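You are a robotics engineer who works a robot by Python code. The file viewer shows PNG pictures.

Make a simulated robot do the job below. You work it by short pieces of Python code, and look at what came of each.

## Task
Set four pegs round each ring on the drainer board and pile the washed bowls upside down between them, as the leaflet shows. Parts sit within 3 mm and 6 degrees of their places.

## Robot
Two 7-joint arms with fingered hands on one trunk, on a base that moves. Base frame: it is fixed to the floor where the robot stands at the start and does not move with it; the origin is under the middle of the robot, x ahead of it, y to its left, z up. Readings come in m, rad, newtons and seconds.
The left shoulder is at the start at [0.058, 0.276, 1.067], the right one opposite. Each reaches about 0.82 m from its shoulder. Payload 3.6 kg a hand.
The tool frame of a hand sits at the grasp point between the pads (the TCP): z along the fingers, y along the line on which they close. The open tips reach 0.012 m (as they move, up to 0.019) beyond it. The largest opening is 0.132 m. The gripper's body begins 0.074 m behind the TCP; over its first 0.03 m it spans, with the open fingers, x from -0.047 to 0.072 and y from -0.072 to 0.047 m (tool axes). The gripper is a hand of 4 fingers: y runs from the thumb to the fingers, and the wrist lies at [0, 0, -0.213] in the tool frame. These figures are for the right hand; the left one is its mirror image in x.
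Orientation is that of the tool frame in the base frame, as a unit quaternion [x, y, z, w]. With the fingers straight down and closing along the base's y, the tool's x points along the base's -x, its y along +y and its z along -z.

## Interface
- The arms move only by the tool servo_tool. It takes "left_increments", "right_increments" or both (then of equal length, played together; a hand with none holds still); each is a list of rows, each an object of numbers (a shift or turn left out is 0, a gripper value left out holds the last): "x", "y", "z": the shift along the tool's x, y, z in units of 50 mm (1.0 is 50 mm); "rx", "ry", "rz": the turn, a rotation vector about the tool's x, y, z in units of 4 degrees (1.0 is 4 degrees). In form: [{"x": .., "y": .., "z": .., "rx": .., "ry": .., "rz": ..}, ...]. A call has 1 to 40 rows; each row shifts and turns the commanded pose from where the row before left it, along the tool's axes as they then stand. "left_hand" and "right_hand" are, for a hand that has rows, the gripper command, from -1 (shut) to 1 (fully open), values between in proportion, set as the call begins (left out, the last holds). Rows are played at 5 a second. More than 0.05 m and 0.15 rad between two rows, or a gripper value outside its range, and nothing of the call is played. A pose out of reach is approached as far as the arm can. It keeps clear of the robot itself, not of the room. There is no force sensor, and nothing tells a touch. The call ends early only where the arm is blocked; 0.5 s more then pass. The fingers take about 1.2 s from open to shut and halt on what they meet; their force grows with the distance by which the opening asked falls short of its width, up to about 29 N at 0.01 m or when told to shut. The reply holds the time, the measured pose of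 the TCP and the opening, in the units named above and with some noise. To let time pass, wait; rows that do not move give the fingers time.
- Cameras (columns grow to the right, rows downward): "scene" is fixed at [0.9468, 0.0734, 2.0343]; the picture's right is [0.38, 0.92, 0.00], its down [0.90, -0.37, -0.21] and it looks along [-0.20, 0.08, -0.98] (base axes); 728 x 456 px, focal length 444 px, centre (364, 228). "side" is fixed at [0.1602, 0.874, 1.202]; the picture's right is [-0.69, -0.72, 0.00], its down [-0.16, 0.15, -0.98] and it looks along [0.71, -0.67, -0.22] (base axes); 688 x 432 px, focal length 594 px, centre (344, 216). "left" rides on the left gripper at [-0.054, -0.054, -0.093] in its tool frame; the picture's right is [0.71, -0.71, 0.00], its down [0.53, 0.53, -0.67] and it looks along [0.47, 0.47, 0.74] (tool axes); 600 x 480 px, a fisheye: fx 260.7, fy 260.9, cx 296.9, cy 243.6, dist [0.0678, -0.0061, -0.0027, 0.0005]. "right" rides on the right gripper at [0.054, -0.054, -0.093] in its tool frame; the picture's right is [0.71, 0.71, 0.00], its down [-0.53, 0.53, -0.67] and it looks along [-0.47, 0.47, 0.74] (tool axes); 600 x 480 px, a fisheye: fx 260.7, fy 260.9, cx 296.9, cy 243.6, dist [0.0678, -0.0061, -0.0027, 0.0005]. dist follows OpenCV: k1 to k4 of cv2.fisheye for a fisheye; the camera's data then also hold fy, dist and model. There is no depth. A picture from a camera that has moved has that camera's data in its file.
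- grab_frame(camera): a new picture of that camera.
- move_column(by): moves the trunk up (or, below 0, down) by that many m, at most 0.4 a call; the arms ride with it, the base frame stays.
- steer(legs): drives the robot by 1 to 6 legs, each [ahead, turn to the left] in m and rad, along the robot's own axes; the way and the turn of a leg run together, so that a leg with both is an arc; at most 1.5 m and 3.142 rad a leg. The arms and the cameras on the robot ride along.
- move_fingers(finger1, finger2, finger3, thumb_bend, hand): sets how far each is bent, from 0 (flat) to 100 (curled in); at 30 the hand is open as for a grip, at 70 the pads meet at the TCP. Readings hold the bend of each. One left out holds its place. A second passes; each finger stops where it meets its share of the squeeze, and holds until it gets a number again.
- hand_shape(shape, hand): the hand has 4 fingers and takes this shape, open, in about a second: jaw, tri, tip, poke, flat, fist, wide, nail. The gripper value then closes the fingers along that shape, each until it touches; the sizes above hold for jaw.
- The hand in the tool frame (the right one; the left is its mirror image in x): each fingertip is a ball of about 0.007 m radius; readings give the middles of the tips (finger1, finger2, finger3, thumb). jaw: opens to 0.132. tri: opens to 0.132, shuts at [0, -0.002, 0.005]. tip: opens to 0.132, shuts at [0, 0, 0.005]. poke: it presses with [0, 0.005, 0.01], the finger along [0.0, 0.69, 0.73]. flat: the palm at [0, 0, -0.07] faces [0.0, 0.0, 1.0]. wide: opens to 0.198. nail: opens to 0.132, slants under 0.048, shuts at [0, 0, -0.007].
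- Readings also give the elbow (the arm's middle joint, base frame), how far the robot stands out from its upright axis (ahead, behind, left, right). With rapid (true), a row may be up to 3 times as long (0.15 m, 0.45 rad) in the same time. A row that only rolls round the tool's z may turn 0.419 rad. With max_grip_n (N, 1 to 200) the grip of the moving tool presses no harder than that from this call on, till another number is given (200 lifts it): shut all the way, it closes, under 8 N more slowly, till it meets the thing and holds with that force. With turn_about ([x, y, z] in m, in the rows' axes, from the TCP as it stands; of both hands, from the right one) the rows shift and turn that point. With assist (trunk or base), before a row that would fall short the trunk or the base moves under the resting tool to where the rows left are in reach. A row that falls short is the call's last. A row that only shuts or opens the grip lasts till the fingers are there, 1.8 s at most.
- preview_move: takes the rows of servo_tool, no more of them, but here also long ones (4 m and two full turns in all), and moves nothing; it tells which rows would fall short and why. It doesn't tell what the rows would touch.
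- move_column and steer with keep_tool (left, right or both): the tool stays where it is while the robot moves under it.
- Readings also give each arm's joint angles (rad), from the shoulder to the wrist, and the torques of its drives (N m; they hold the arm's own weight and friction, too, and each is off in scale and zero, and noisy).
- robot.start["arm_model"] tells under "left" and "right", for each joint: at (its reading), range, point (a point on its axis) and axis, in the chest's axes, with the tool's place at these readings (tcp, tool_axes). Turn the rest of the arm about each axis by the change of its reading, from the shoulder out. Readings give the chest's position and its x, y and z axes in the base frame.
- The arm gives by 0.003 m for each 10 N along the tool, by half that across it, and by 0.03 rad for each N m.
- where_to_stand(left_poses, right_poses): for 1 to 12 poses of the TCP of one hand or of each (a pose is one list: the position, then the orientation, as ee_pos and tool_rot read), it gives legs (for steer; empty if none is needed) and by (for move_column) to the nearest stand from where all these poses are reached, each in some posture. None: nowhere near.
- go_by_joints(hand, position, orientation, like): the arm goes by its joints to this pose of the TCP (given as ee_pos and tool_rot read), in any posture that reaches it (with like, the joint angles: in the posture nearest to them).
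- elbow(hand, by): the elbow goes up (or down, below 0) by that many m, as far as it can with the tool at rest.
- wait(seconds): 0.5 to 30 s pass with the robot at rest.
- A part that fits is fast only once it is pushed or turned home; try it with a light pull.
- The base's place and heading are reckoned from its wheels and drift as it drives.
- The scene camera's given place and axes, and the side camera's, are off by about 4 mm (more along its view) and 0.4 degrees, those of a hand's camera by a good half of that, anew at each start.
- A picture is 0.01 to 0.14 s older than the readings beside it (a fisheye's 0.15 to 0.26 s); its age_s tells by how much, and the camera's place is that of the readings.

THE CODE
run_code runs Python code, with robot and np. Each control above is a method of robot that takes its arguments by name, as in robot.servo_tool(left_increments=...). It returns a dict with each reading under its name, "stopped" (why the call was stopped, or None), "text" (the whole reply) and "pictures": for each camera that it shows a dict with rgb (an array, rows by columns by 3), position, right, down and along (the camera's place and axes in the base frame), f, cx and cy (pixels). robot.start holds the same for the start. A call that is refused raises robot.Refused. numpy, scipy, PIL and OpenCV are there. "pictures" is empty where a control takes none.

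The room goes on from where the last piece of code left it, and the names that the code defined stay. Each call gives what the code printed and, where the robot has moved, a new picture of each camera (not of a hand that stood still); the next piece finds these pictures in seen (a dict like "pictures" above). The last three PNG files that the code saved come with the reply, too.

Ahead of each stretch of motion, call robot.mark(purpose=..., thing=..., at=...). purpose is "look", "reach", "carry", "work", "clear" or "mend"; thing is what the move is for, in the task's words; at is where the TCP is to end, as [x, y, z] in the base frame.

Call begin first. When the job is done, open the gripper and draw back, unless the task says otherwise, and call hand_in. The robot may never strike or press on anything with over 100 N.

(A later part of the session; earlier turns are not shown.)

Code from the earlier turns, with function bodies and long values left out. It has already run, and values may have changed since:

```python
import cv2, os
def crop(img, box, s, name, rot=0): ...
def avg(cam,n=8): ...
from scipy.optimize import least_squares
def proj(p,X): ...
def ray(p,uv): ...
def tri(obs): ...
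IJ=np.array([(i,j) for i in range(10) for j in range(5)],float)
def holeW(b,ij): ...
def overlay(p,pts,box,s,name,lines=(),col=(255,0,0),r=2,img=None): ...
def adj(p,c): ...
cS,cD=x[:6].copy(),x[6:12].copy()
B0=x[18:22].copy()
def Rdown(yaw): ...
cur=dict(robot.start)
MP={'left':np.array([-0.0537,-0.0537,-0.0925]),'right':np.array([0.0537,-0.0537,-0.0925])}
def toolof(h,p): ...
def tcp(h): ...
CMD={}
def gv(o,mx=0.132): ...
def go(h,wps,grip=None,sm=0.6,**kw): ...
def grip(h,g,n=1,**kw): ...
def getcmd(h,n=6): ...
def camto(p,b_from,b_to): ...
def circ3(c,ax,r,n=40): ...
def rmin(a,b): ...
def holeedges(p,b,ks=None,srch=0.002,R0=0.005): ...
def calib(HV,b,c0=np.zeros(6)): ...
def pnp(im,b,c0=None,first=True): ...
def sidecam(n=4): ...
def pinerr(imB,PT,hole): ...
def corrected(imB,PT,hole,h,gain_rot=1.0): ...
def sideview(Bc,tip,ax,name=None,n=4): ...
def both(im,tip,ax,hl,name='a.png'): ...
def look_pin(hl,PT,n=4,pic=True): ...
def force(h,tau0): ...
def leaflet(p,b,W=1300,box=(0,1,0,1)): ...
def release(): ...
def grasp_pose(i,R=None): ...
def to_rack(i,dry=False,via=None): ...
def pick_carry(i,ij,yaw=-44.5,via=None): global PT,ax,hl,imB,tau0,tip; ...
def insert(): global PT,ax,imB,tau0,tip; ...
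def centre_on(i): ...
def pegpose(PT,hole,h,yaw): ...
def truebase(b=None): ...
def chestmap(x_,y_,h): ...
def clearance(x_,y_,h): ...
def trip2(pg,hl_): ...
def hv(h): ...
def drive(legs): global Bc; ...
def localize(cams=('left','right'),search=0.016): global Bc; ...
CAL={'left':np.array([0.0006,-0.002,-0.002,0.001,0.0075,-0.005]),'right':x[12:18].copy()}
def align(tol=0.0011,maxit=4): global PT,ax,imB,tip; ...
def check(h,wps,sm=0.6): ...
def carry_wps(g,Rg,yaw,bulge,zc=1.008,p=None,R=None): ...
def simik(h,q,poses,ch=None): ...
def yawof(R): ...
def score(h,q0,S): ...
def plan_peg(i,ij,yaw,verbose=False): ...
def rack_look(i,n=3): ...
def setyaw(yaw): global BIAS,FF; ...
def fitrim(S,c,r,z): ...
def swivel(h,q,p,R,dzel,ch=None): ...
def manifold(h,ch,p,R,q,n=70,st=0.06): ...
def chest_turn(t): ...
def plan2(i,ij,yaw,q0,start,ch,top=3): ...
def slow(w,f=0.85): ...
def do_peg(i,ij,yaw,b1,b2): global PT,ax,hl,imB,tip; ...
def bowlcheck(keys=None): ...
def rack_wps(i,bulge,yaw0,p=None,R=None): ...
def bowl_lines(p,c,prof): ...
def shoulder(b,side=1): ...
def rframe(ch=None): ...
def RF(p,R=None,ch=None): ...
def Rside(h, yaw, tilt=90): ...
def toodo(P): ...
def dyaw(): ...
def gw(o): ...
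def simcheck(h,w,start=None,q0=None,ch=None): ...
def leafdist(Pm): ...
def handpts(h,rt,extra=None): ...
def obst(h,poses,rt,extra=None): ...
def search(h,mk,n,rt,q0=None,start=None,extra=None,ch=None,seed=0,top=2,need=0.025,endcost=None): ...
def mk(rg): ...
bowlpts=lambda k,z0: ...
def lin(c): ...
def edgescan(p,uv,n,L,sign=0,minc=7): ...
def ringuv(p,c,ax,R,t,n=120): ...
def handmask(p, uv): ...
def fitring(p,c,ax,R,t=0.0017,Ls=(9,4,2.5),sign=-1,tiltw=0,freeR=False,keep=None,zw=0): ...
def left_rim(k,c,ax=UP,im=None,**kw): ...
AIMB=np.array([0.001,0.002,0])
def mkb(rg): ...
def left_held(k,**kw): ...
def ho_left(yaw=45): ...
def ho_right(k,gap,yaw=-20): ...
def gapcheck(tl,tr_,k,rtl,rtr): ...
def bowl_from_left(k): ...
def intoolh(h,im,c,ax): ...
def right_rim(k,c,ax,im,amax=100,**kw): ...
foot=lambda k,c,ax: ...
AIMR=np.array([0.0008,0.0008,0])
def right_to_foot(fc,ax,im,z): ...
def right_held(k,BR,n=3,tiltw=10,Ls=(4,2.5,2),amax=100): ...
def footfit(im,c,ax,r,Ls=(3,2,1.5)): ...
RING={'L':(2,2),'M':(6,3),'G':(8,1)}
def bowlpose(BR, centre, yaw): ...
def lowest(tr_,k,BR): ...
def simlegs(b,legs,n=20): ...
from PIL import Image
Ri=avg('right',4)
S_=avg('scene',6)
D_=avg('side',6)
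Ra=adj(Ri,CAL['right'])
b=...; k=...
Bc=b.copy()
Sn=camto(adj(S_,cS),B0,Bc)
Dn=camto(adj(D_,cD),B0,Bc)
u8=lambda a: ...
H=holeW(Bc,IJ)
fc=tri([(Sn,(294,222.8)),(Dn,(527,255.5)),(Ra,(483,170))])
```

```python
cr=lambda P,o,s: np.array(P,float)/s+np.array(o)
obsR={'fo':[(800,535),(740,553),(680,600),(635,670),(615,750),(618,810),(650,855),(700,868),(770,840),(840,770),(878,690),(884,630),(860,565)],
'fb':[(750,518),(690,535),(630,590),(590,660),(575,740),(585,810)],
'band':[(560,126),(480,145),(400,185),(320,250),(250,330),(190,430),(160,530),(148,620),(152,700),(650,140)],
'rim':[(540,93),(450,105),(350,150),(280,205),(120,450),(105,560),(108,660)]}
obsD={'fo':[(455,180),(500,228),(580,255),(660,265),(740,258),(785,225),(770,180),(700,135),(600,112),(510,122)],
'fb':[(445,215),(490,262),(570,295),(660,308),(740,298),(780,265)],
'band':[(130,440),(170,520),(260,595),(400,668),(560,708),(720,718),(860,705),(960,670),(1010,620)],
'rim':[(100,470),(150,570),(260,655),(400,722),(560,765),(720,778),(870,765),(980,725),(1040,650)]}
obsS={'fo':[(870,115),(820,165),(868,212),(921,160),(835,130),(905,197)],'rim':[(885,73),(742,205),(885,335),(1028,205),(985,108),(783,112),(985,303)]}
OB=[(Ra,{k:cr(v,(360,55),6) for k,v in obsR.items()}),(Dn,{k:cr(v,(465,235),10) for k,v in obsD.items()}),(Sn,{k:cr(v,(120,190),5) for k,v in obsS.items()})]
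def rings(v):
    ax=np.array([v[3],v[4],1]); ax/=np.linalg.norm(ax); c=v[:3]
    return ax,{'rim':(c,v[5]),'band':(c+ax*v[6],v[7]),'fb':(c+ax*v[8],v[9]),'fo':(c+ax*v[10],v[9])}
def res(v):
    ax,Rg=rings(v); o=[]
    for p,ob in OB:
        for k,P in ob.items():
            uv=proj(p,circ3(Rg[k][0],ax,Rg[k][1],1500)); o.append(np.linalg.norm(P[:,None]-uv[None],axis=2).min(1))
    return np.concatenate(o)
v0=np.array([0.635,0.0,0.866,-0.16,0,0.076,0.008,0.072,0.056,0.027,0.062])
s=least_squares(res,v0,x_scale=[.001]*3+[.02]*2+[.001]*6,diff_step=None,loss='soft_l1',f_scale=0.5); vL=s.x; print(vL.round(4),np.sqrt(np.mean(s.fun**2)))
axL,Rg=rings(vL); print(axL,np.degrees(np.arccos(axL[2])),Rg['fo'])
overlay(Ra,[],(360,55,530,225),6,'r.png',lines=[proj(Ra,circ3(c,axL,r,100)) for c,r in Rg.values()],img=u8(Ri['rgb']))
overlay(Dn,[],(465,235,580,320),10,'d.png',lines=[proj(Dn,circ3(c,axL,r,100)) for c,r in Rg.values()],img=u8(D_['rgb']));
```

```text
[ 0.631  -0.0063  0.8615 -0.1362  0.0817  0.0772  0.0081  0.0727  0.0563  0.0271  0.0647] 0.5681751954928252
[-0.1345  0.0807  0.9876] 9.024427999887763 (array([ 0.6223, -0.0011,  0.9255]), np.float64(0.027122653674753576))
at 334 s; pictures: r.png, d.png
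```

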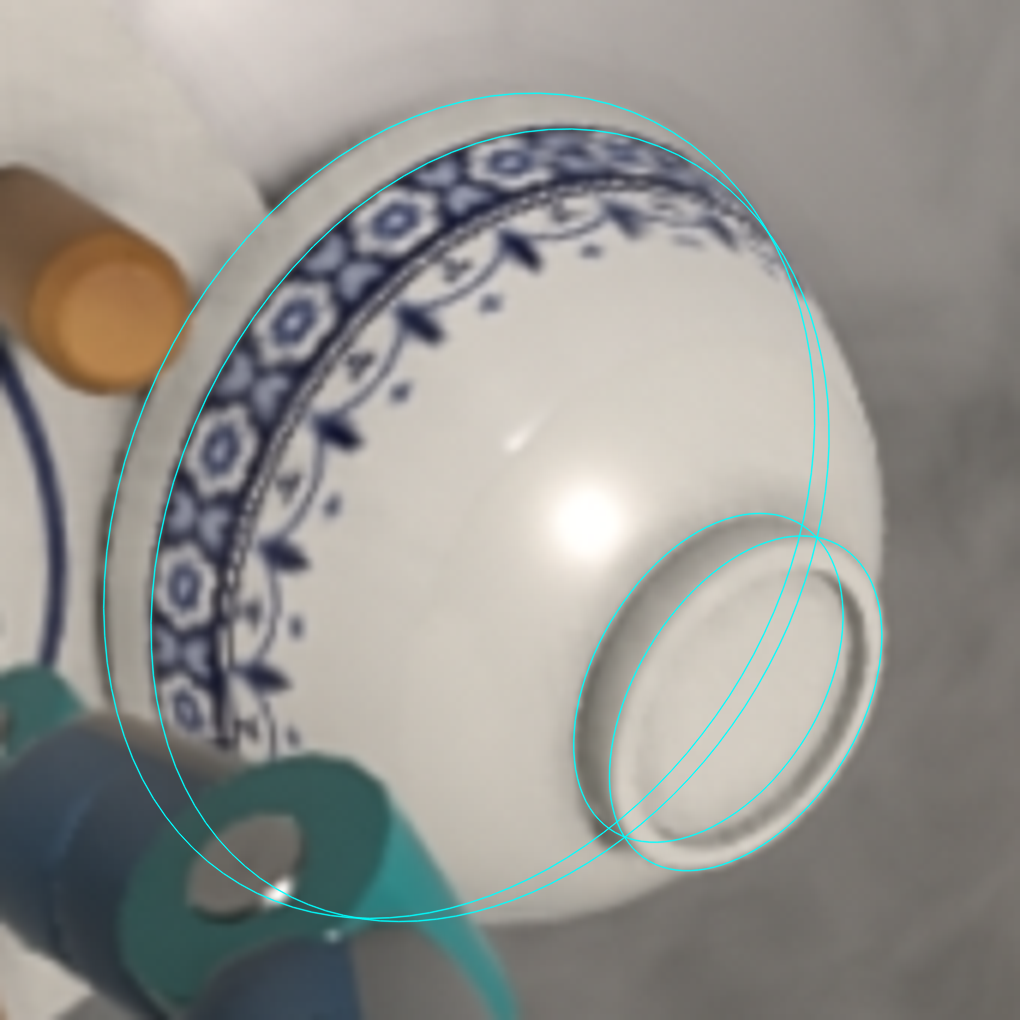

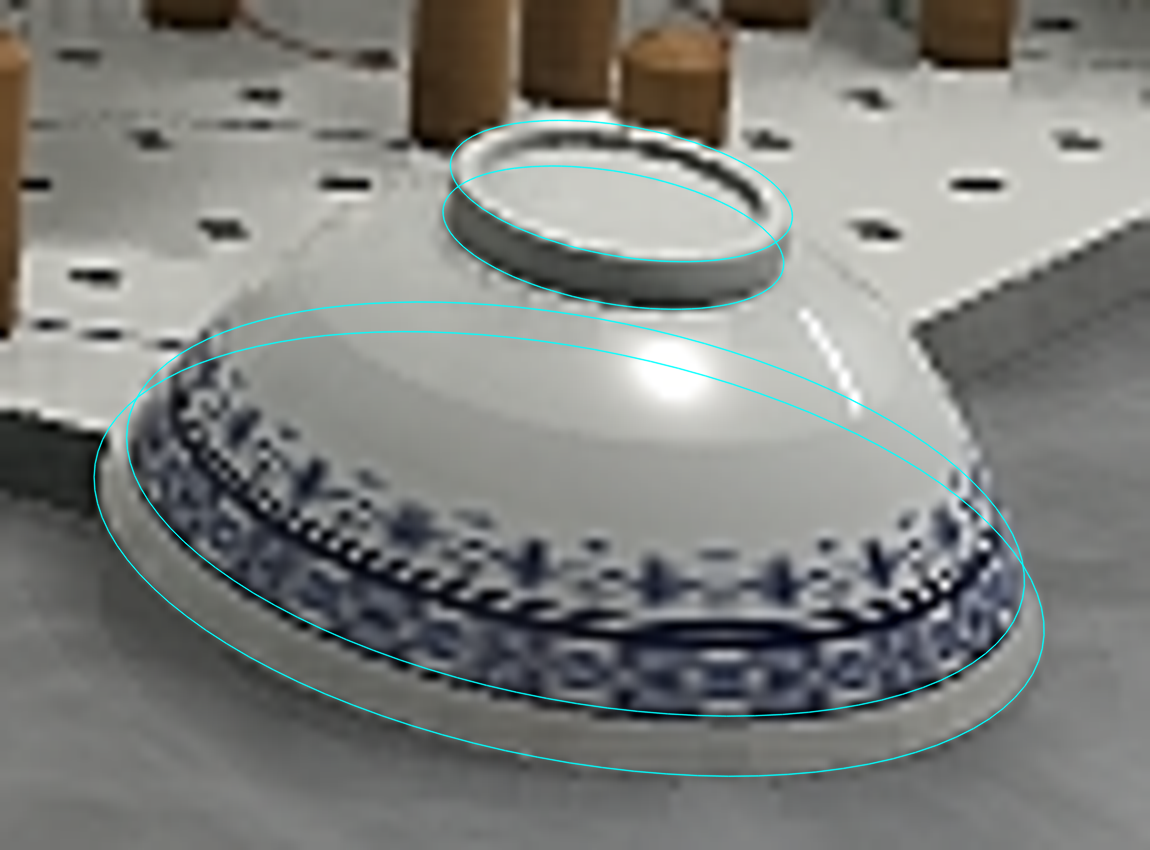

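```python
cL=vL[:3].copy()
def rh(p,uv,c,ax):
    d=ray(p,uv)[0]; t=np.linspace(0.02,1.5,15000); X=p['position']+t[:,None]*d-c; h=X@ax; r=np.linalg.norm(X-h[:,None]*ax,axis=1); return r,h
im=np.full((900,1000,3),255,np.uint8)
def P2(r,h): return np.c_[50+r*1e4,850-h*1e4]
for g in range(0,100,10):
    cv2.line(im,(50+g*10,0),(50+g*10,900),(220,220,220),1); cv2.line(im,(0,850-g*10),(1000,850-g*10),(220,220,220),1)
silR=cr([(660,122),(720,178),(770,240),(810,297),(845,365),(870,435),(882,500),(884,545),(680,876),(620,903),(560,919),(500,925)],(360,55),6)
silD=cr([(815,238),(860,275),(895,310),(935,365),(970,440),(1005,520),(1028,590),(400,172),(345,205),(290,255),(230,310),(185,350),(140,410)],(465,235),10)
for p,U,col in[(Ra,silR,(255,0,0)),(Dn,silD,(0,0,255))]:
    for uv in U:
        r,h=rh(p,uv,cL,axL); m=(r<0.095)&(h>-0.005)&(h<0.08); cv2.polylines(im,[P2(r[m],h[m]).astype(np.int32)],False,col,1,cv2.LINE_AA)
for r,h in [(vL[5],0),(vL[7],vL[6]),(vL[9],vL[8]),(vL[9],vL[10])]: cv2.circle(im,tuple(P2(np.array([r]),np.array([h]))[0].astype(int).tolist()),4,(0,150,0),-1)
Image.fromarray(im).save('p.png')
crop(u8(D_['rgb']),(40,220,270,350),6,'d.png')
crop(u8(D_['rgb']),(410,60,610,220),6,'e.png')
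```

```text
at 334 s; pictures: p.png, d.png, e.png
```

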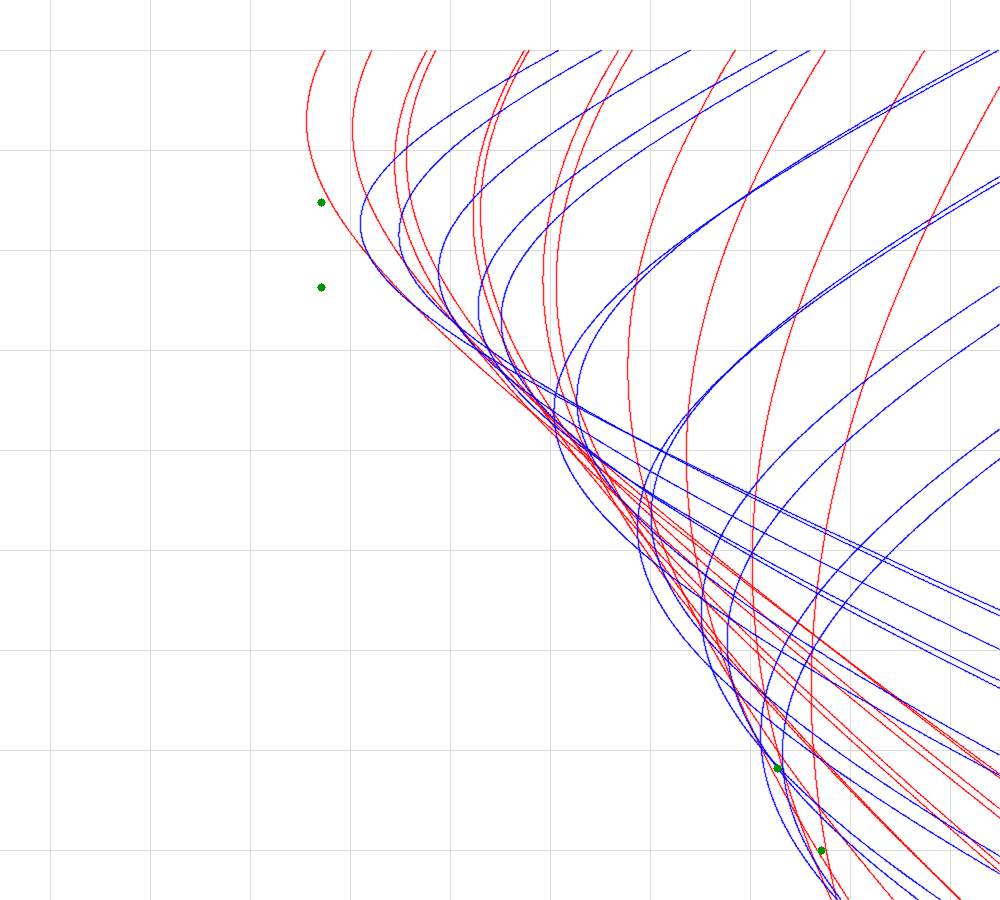

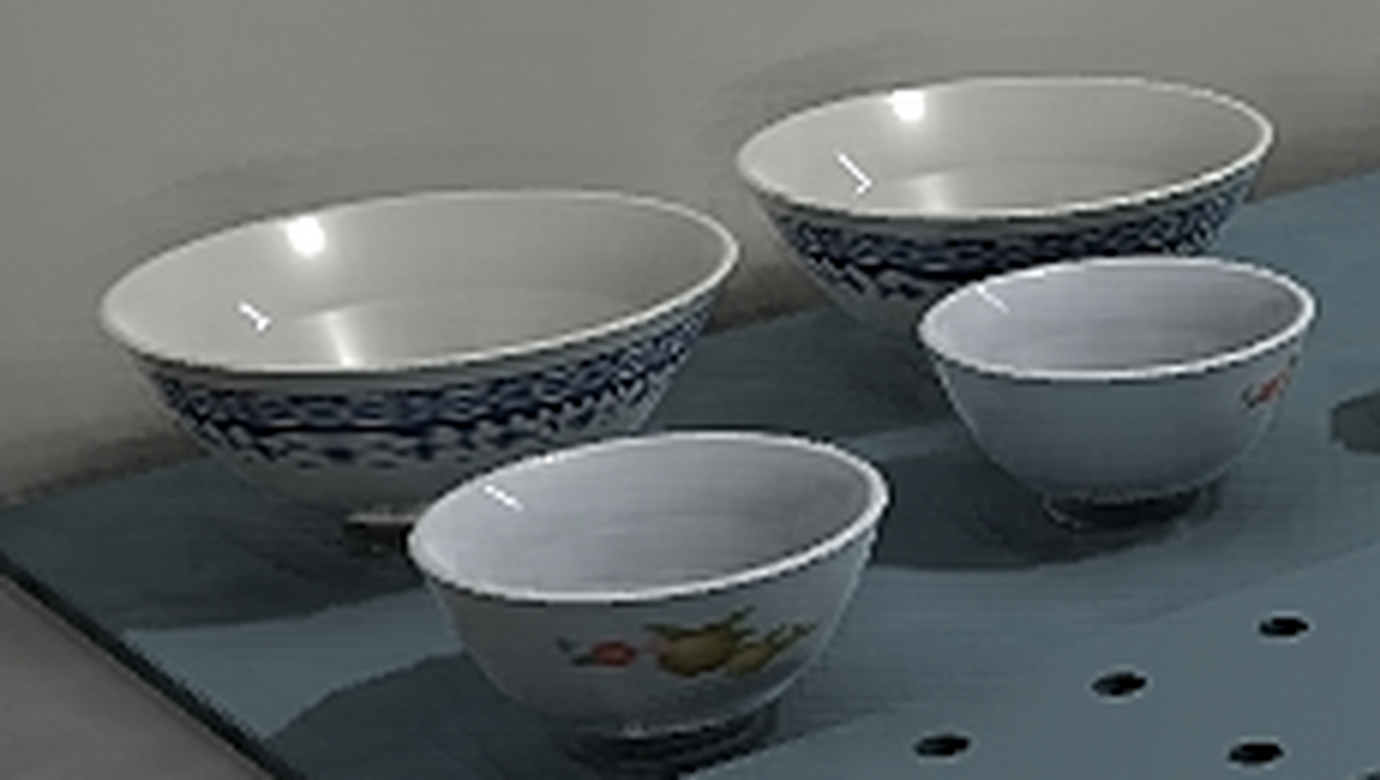

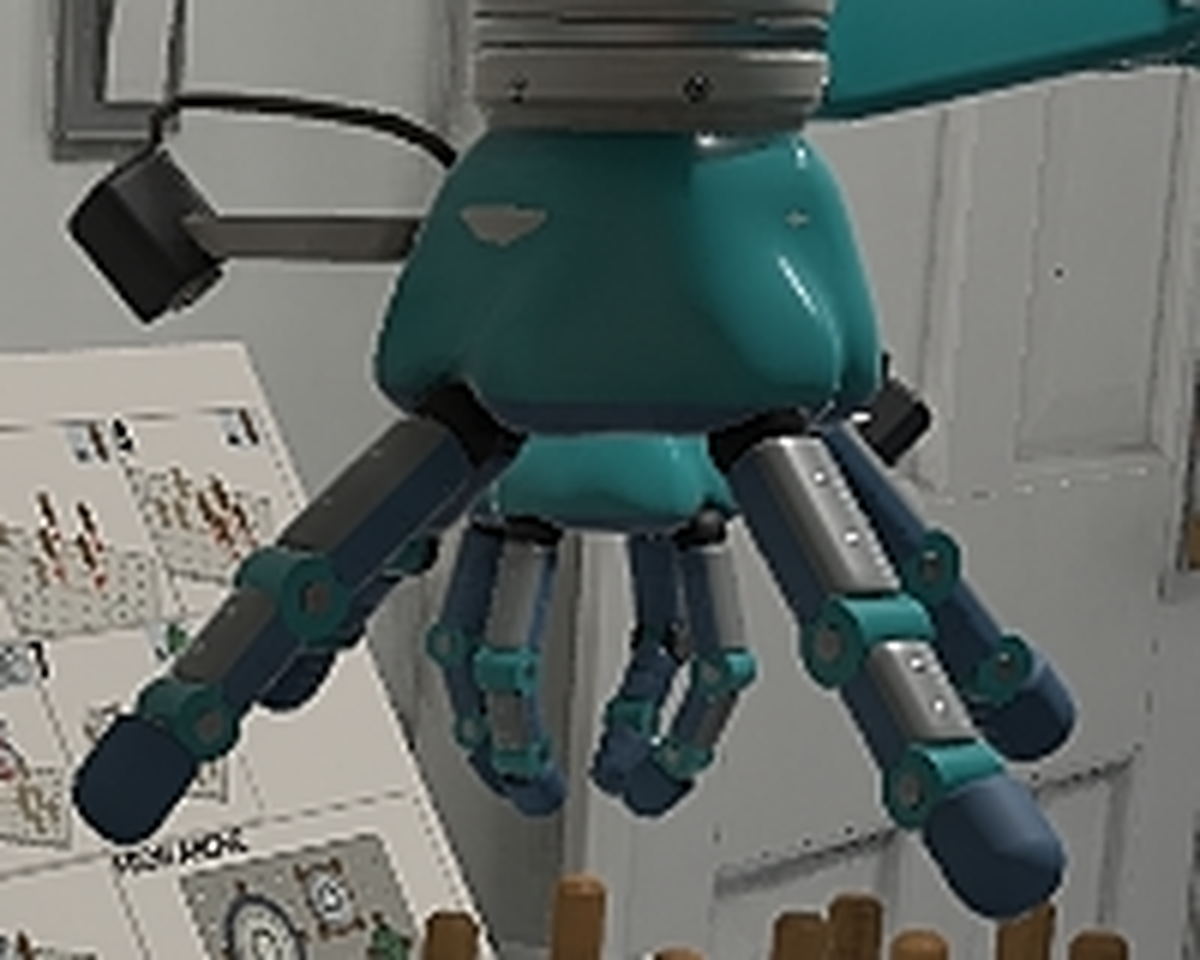

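```python
print(AIMR,AIMB,MP,RING)
fcL=cL+axL*vL[10]
for yw in (-20,0,20):
    R=rmin(np.array([0,0,-1.]),-axL)@Rdown(np.radians(yw))
    ring=holeW(Bc,np.array([[2,2]]))[0]
    w=[(fcL+axL*0.03,R,0.15),(fcL,R,0.05),(fcL+[0,0,0.085],Rdown(np.radians(yw)),0.1),(ring+[0,0,0.14],Rdown(np.radians(yw)),0.1),(ring+[0,0,0.065],None,0.1)]
    print(yw); simcheck('right',w)
```

```text
[0.0008 0.0008 0.    ] [0.001 0.002 0.   ] {'left': array([-0.0537, -0.0537, -0.0925]), 'right': array([ 0.0537, -0.0537, -0.0925])} {'L': (2, 2), 'M': (6, 3), 'G': (8, 1)}
-20
right margin 0.61 step 0.15 err 0.000 [ 1.46  0.57 -1.56  1.02  1.71 -1.29 -0.19] elbow min z 1.22
0
right margin 0.60 step 0.09 err 0.000 [ 1.46  0.57 -1.55  1.02  1.7  -1.3  -0.54] elbow min z 1.22
20
right margin 0.60 step 0.07 err 0.000 [ 1.45  0.57 -1.54  1.02  1.69 -1.3  -0.89] elbow min z 1.22
at 334 s; pictures: none, as the robot has not moved
```

```python
CMD['right']=getcmd('right'); print(CMD['right'][0],tcp('right')[0])
R=rmin(np.array([0,0,-1.]),-axL)@Rdown(0)
robot.mark(purpose='mend',thing='fallen large bowl',at=[float(x) for x in fcL])
go('right',[(fcL+axL*0.07+[0.02,-0.02,0],R,0.15),(fcL+axL*0.025,R,0.1)],grip=gv(0.070))
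Ri=avg('right',4); Ra=adj(Ri,CAL['right'])
overlay(Ra,[],(130,20,470,340),3.5,'r.png',lines=[proj(Ra,circ3(c,axL,r,100)) for c,r in Rg.values()]);
print(cur['right_fingertips'])
```

```text
[ 0.7347 -0.1199  1.0103] [ 0.7344 -0.1212  1.0099]
right tcp [ 0.6175 -0.0012  0.9517] err mm [-1.4 -2.1  1.5] rot err deg [-0.05  0.17 -0.04] open 0.0695 t 336.3
[[0.0408, 0.0003, 0.0051], [0.0005, 0.0412, 0.0044], [-0.0408, 0.0003, 0.0042], [0.0001, -0.0427, 0.0063]]
at 336 s; pictures: scene, right, side, r.png
```

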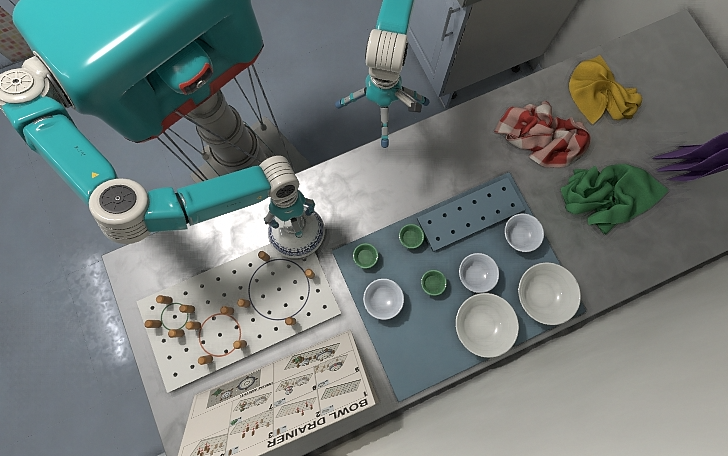

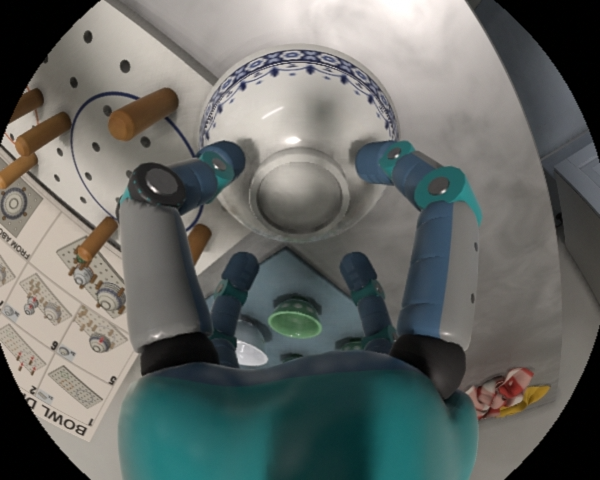

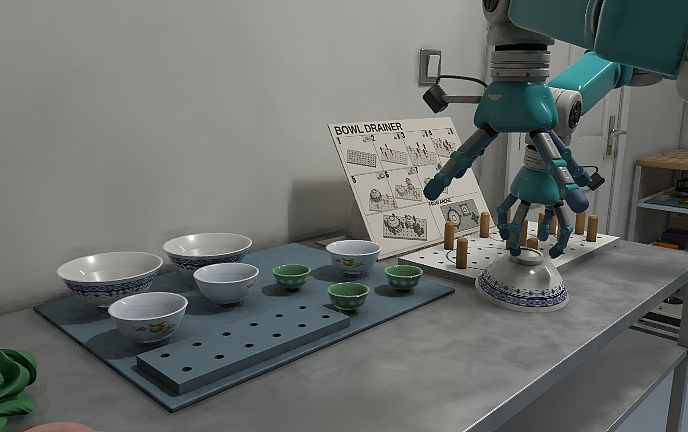

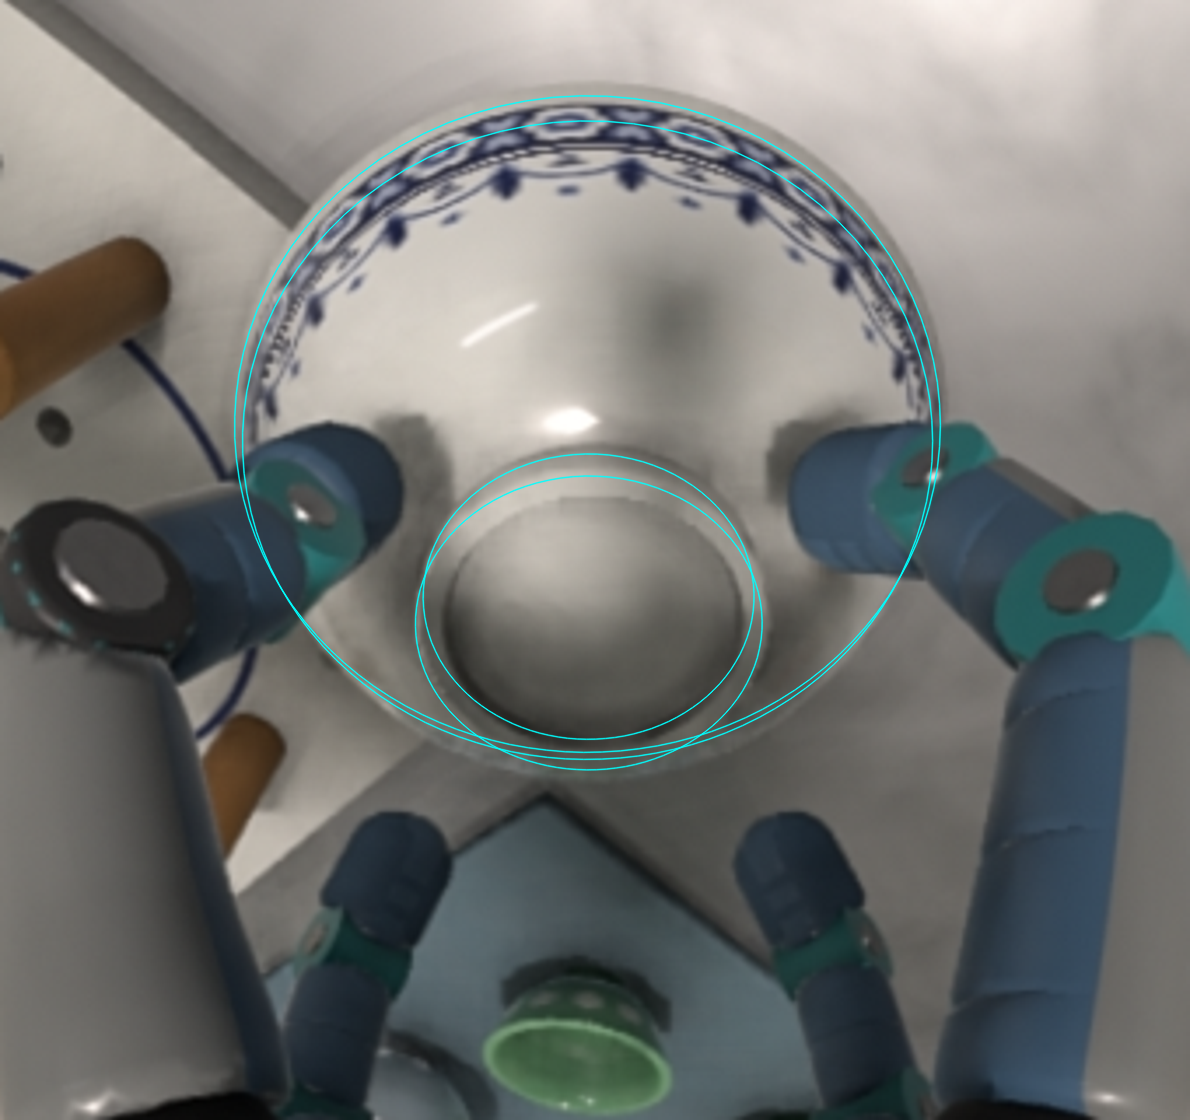

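```python
obs2={'band':[(575,105),(480,118),(400,155),(335,205),(285,272),(680,120),(760,155),(835,215),(890,290)],
      'rim':[(590,82),(470,100),(370,155),(295,228),(245,335),(700,100),(800,155),(880,235),(932,340)],
      'fi':[(590,497),(510,518),(460,565),(442,625),(470,700),(530,738),(595,748),(670,730),(725,682),(742,620),(715,550),(660,510)]}
O2={k:cr(v,(130,20),3.5) for k,v in obs2.items()}
obsR['fi']=[(805,568),(750,585),(690,635),(650,710),(638,780),(655,830),(700,845),(770,810),(830,750),(865,670),(860,610),(840,580)]
obsD['fi']=[(470,172),(520,140),(600,130),(700,155),(765,200),(760,225),(700,240),(600,235),(510,208)]
OB=[(OB[0][0],{k:cr(v,(360,55),6) for k,v in obsR.items()}),(Dn,{k:cr(v,(465,235),10) for k,v in obsD.items()}),OB[2],(Ra,O2)]
def rings(v):
    ax=np.array([v[3],v[4],1]); ax/=np.linalg.norm(ax); c=v[:3]
    return ax,{'rim':(c,v[5]),'band':(c+ax*v[6],v[7]),'fb':(c+ax*v[8],v[9]),'fo':(c+ax*v[10],v[9]),'fi':(c+ax*v[10],v[11])}
def cdist(P,uv):
    d=np.linalg.norm(P[:,None]-uv[None],axis=2); j=d.argmin(1); t=uv[(j+1)%len(uv)]-uv[j-1]; t/=np.linalg.norm(t,axis=1)[:,None]; e=P-uv[j]; return e[:,0]*t[:,1]-e[:,1]*t[:,0]
def res(v,full=True):
    ax,Rg=rings(v); o=[]
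    for i,(p,ob) in enumerate(OB):
        sh=np.zeros(3) if i==3 else v[12+3*i:15+3*i]
        for k,P in ob.items():
            o.append(cdist(P,proj(p,circ3(Rg[k][0]+sh,ax,Rg[k][1],400)[:-1])))
    return np.r_[np.concatenate(o),v[12:15]/0.001,v[15:]/0.002]
s=least_squares(res,np.r_[vL,0.0235,np.zeros(9)],x_scale=[.001]*3+[.02]*2+[.001]*16,loss='soft_l1',f_scale=0.5); v2=s.x; print(v2.round(4),np.sqrt(np.mean(s.fun**2)))
axL,Rg=rings(v2); cL=v2[:3]; fcL=Rg['fo'][0]; print(axL,fcL, intoolh('right',Ri,fcL,-axL))
overlay(Ra,[],(130,20,470,340),3.5,'r.png',lines=[proj(Ra,circ3(c,axL,r,100)) for c,r in Rg.values()]);
```

```text
[ 0.6296 -0.0081  0.8622 -0.1374  0.0998  0.0768  0.0081  0.0726  0.0562  0.0272  0.0651  0.023   0.0015  0.0008 -0.0006  0.0016  0.0004 -0.0006  0.0018
  0.0027 -0.0003] 0.649764407329481
[-0.1354  0.0984  0.9859] [ 0.6208 -0.0017  0.9265] (array([ 0.1,  1.5, 25.4]), array([-0.2, -1. ]))
at 336 s; pictures: r.png
```

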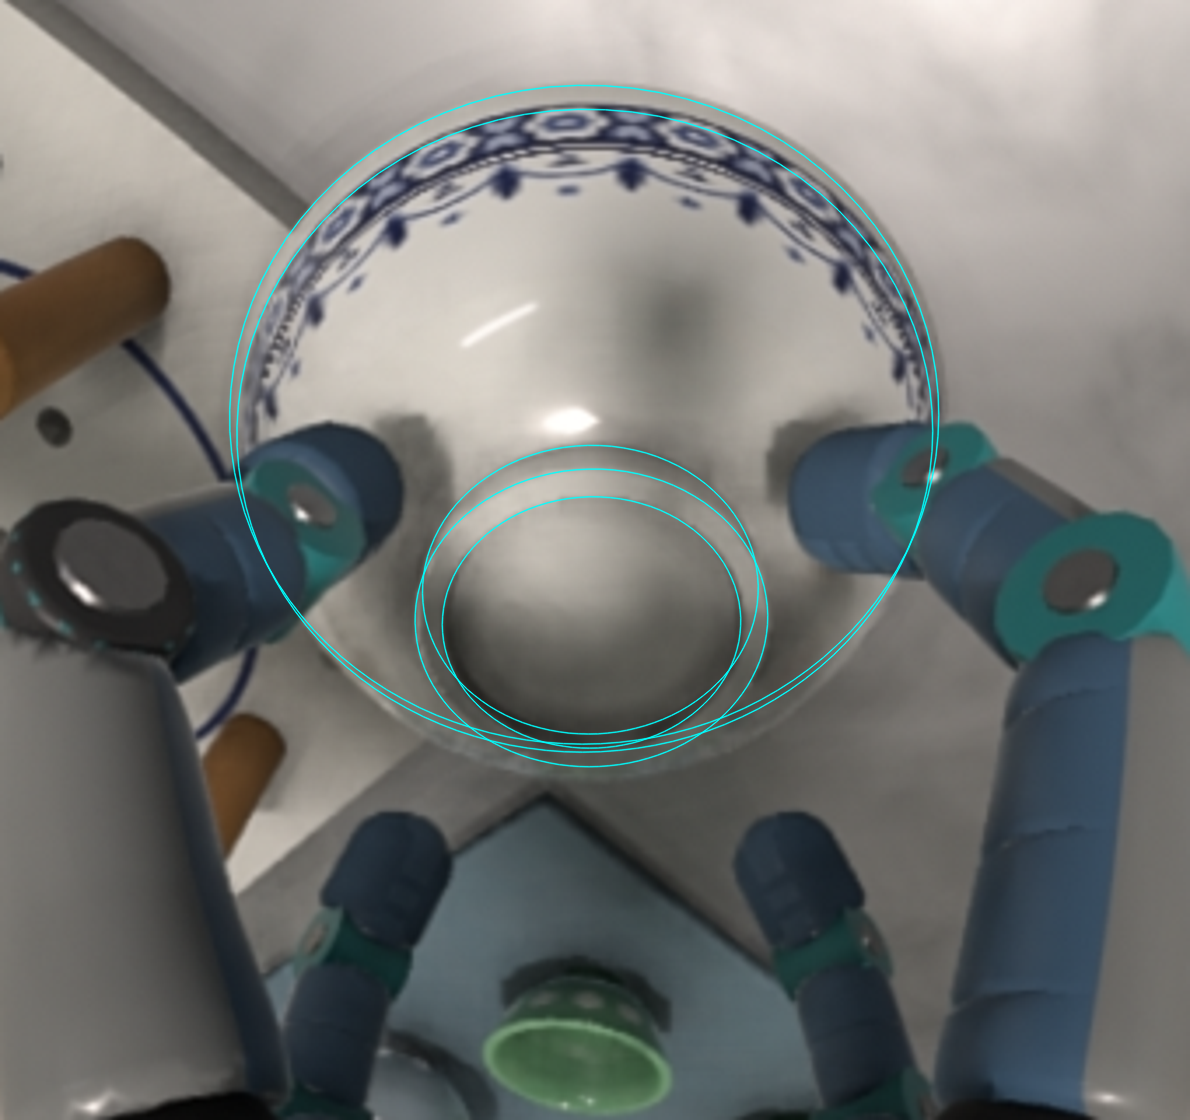

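```python
def tips(h,n=12):
    T=[];Q=[]
    for i in range(n):
        r=robot.grab_frame(camera=h)
        if h+'_fingertips' in r: T.append(r[h+'_fingertips']); Q.append(r[h+'_joint torques'])
    return (np.mean(T,0),np.mean(Q,0)) if T else (np.array(cur[h+'_fingertips']),np.array(cur[h+'_joint torques']))
print(robot.grab_frame(camera='right').keys())
T0,tau0=tips('right'); print((T0*1e3).round(1))
pt,Rt=toolof('right',Ri); dR=rmin(Rt[:,2],-axL); pn=fcL-dR@Rt@np.array([0.0003,0.0005,0.0])
go('right',[(CMD['right'][0]+pn-pt,dR@CMD['right'][1],0.04)],grip=gv(0.061))
T1,tau1=tips('right'); print((T1*1e3).round(1),force('right',tau0))
Ri=avg('right',4); Ra=adj(Ri,CAL['right']); print(intoolh('right',Ri,fcL,-axL))
overlay(Ra,[],(130,20,470,340),3.5,'r.png',lines=[proj(Ra,circ3(c,axL,r,100)) for c,r in Rg.values()]);
D_=avg('side',6); crop(D_['rgb'],(470,200,580,310),9,'d.png')
```

```text
dict_keys(['stopped', 'text', 'taken', 'pictures'])
[[ 40.8   0.3   5.1]
 [  0.5  41.2   4.4]
 [-40.8   0.3   4.2]
 [  0.1 -42.7   6.3]]
right tcp [ 0.6216 -0.0023  0.9283] err mm [-0.8 -2.2  3.3] rot err deg [ 0.02 -0.22  0.15] open 0.0612 t 338.1
[[ 36.8   0.3   5.4]
 [  0.   37.2   5.5]
 [-36.2   0.    4.9]
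 [ -0.2 -37.9   4.4]] [-1.4811  0.1236  7.1561]
(array([1.1, 0.7, 1.7]), array([ 0.4, -0.1]))
at 338 s; pictures: scene, right, side, r.png, d.png
```

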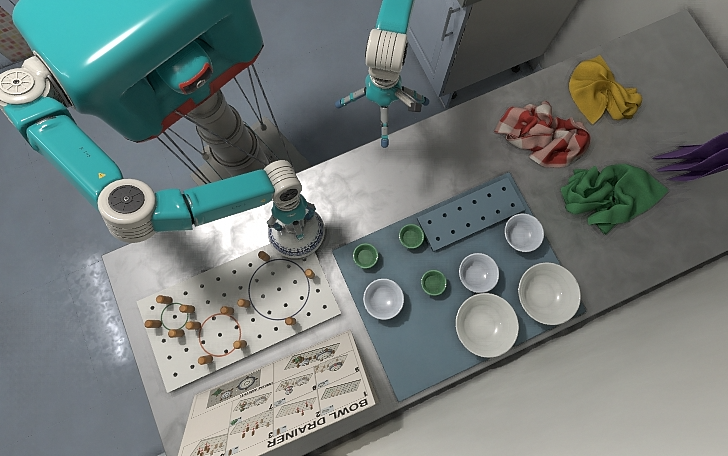

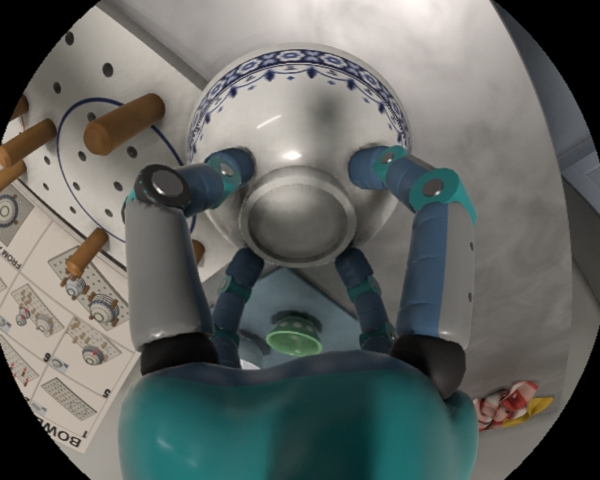

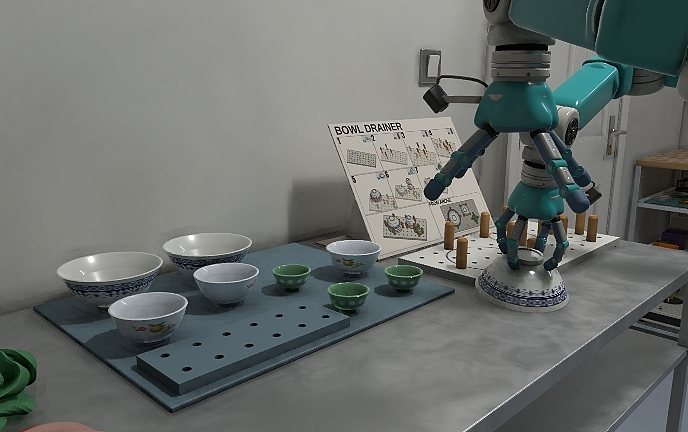

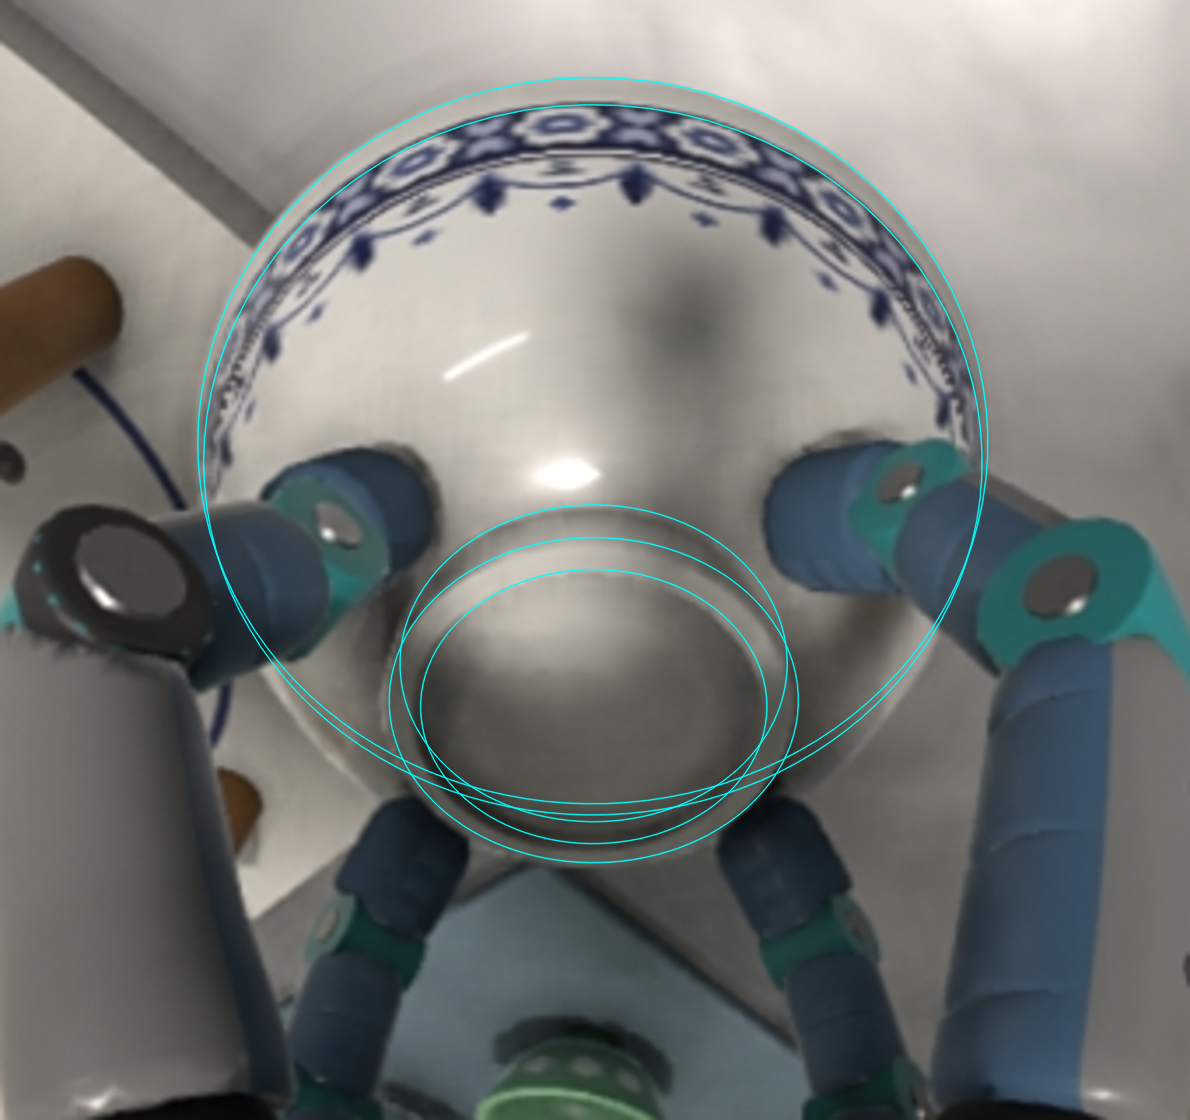

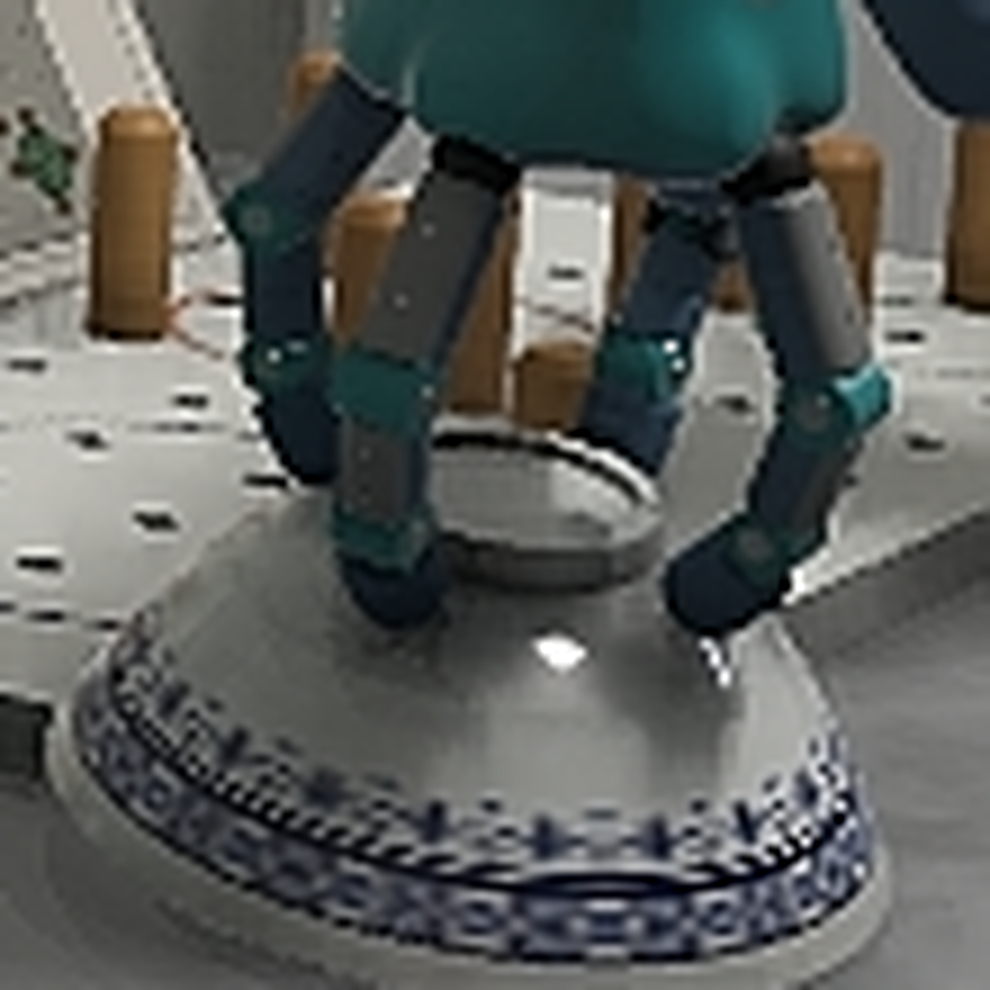

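```python
r=grip('right',gv(0.03),max_grip_n=14)
print(np.array(cur['right_fingertips'])*1e3,cur['right_bend'],force('right',tau0))
Ri1=avg('right',4); Ra=adj(Ri1,CAL['right']); print(intoolh('right',Ri1,fcL,-axL))
overlay(Ra,[],(130,20,470,340),3.5,'r.png',lines=[proj(Ra,circ3(c,axL,r,100)) for c,r in Rg.values()]);
print(r['text'][:300])
```

```text
right tcp [ 0.6225 -0.0018  0.9285] err mm [ 0.  -1.7  3.5] rot err deg [ 0.25 -0.17  0.08] open 0.0574 t 338.7
[[ 35.1  -0.4   5.2]
 [ -0.7  33.1   3.6]
 [-34.2  -0.5   5.7]
 [  0.1 -33.    4.1]] [53.0, 54.0, 53.0, 53.0] [-2.2319 -1.0061 11.6116]
(array([2. , 0.2, 1.8]), array([ 0.3, -0.3]))
clock: 338.7
left_ee_pos: [0.4913, 0.301, 1.0785]
left_tool_rot: [-0.562, 0.827, -0.001, 0.003]
left_opening: 0.1884
left_shape: wide
left_bend: [0.0, 0.0, 0.0, 4.0]
left_fingertips: [[-0.0989, -0.0002, -0.0115], [0.0001, 0.0982, -0.0108], [0.101, -0.0003, -0.0134], [0.0, -0.0994, -0.0141]]
left_joi
at 339 s; pictures: scene, right, side, r.png
```

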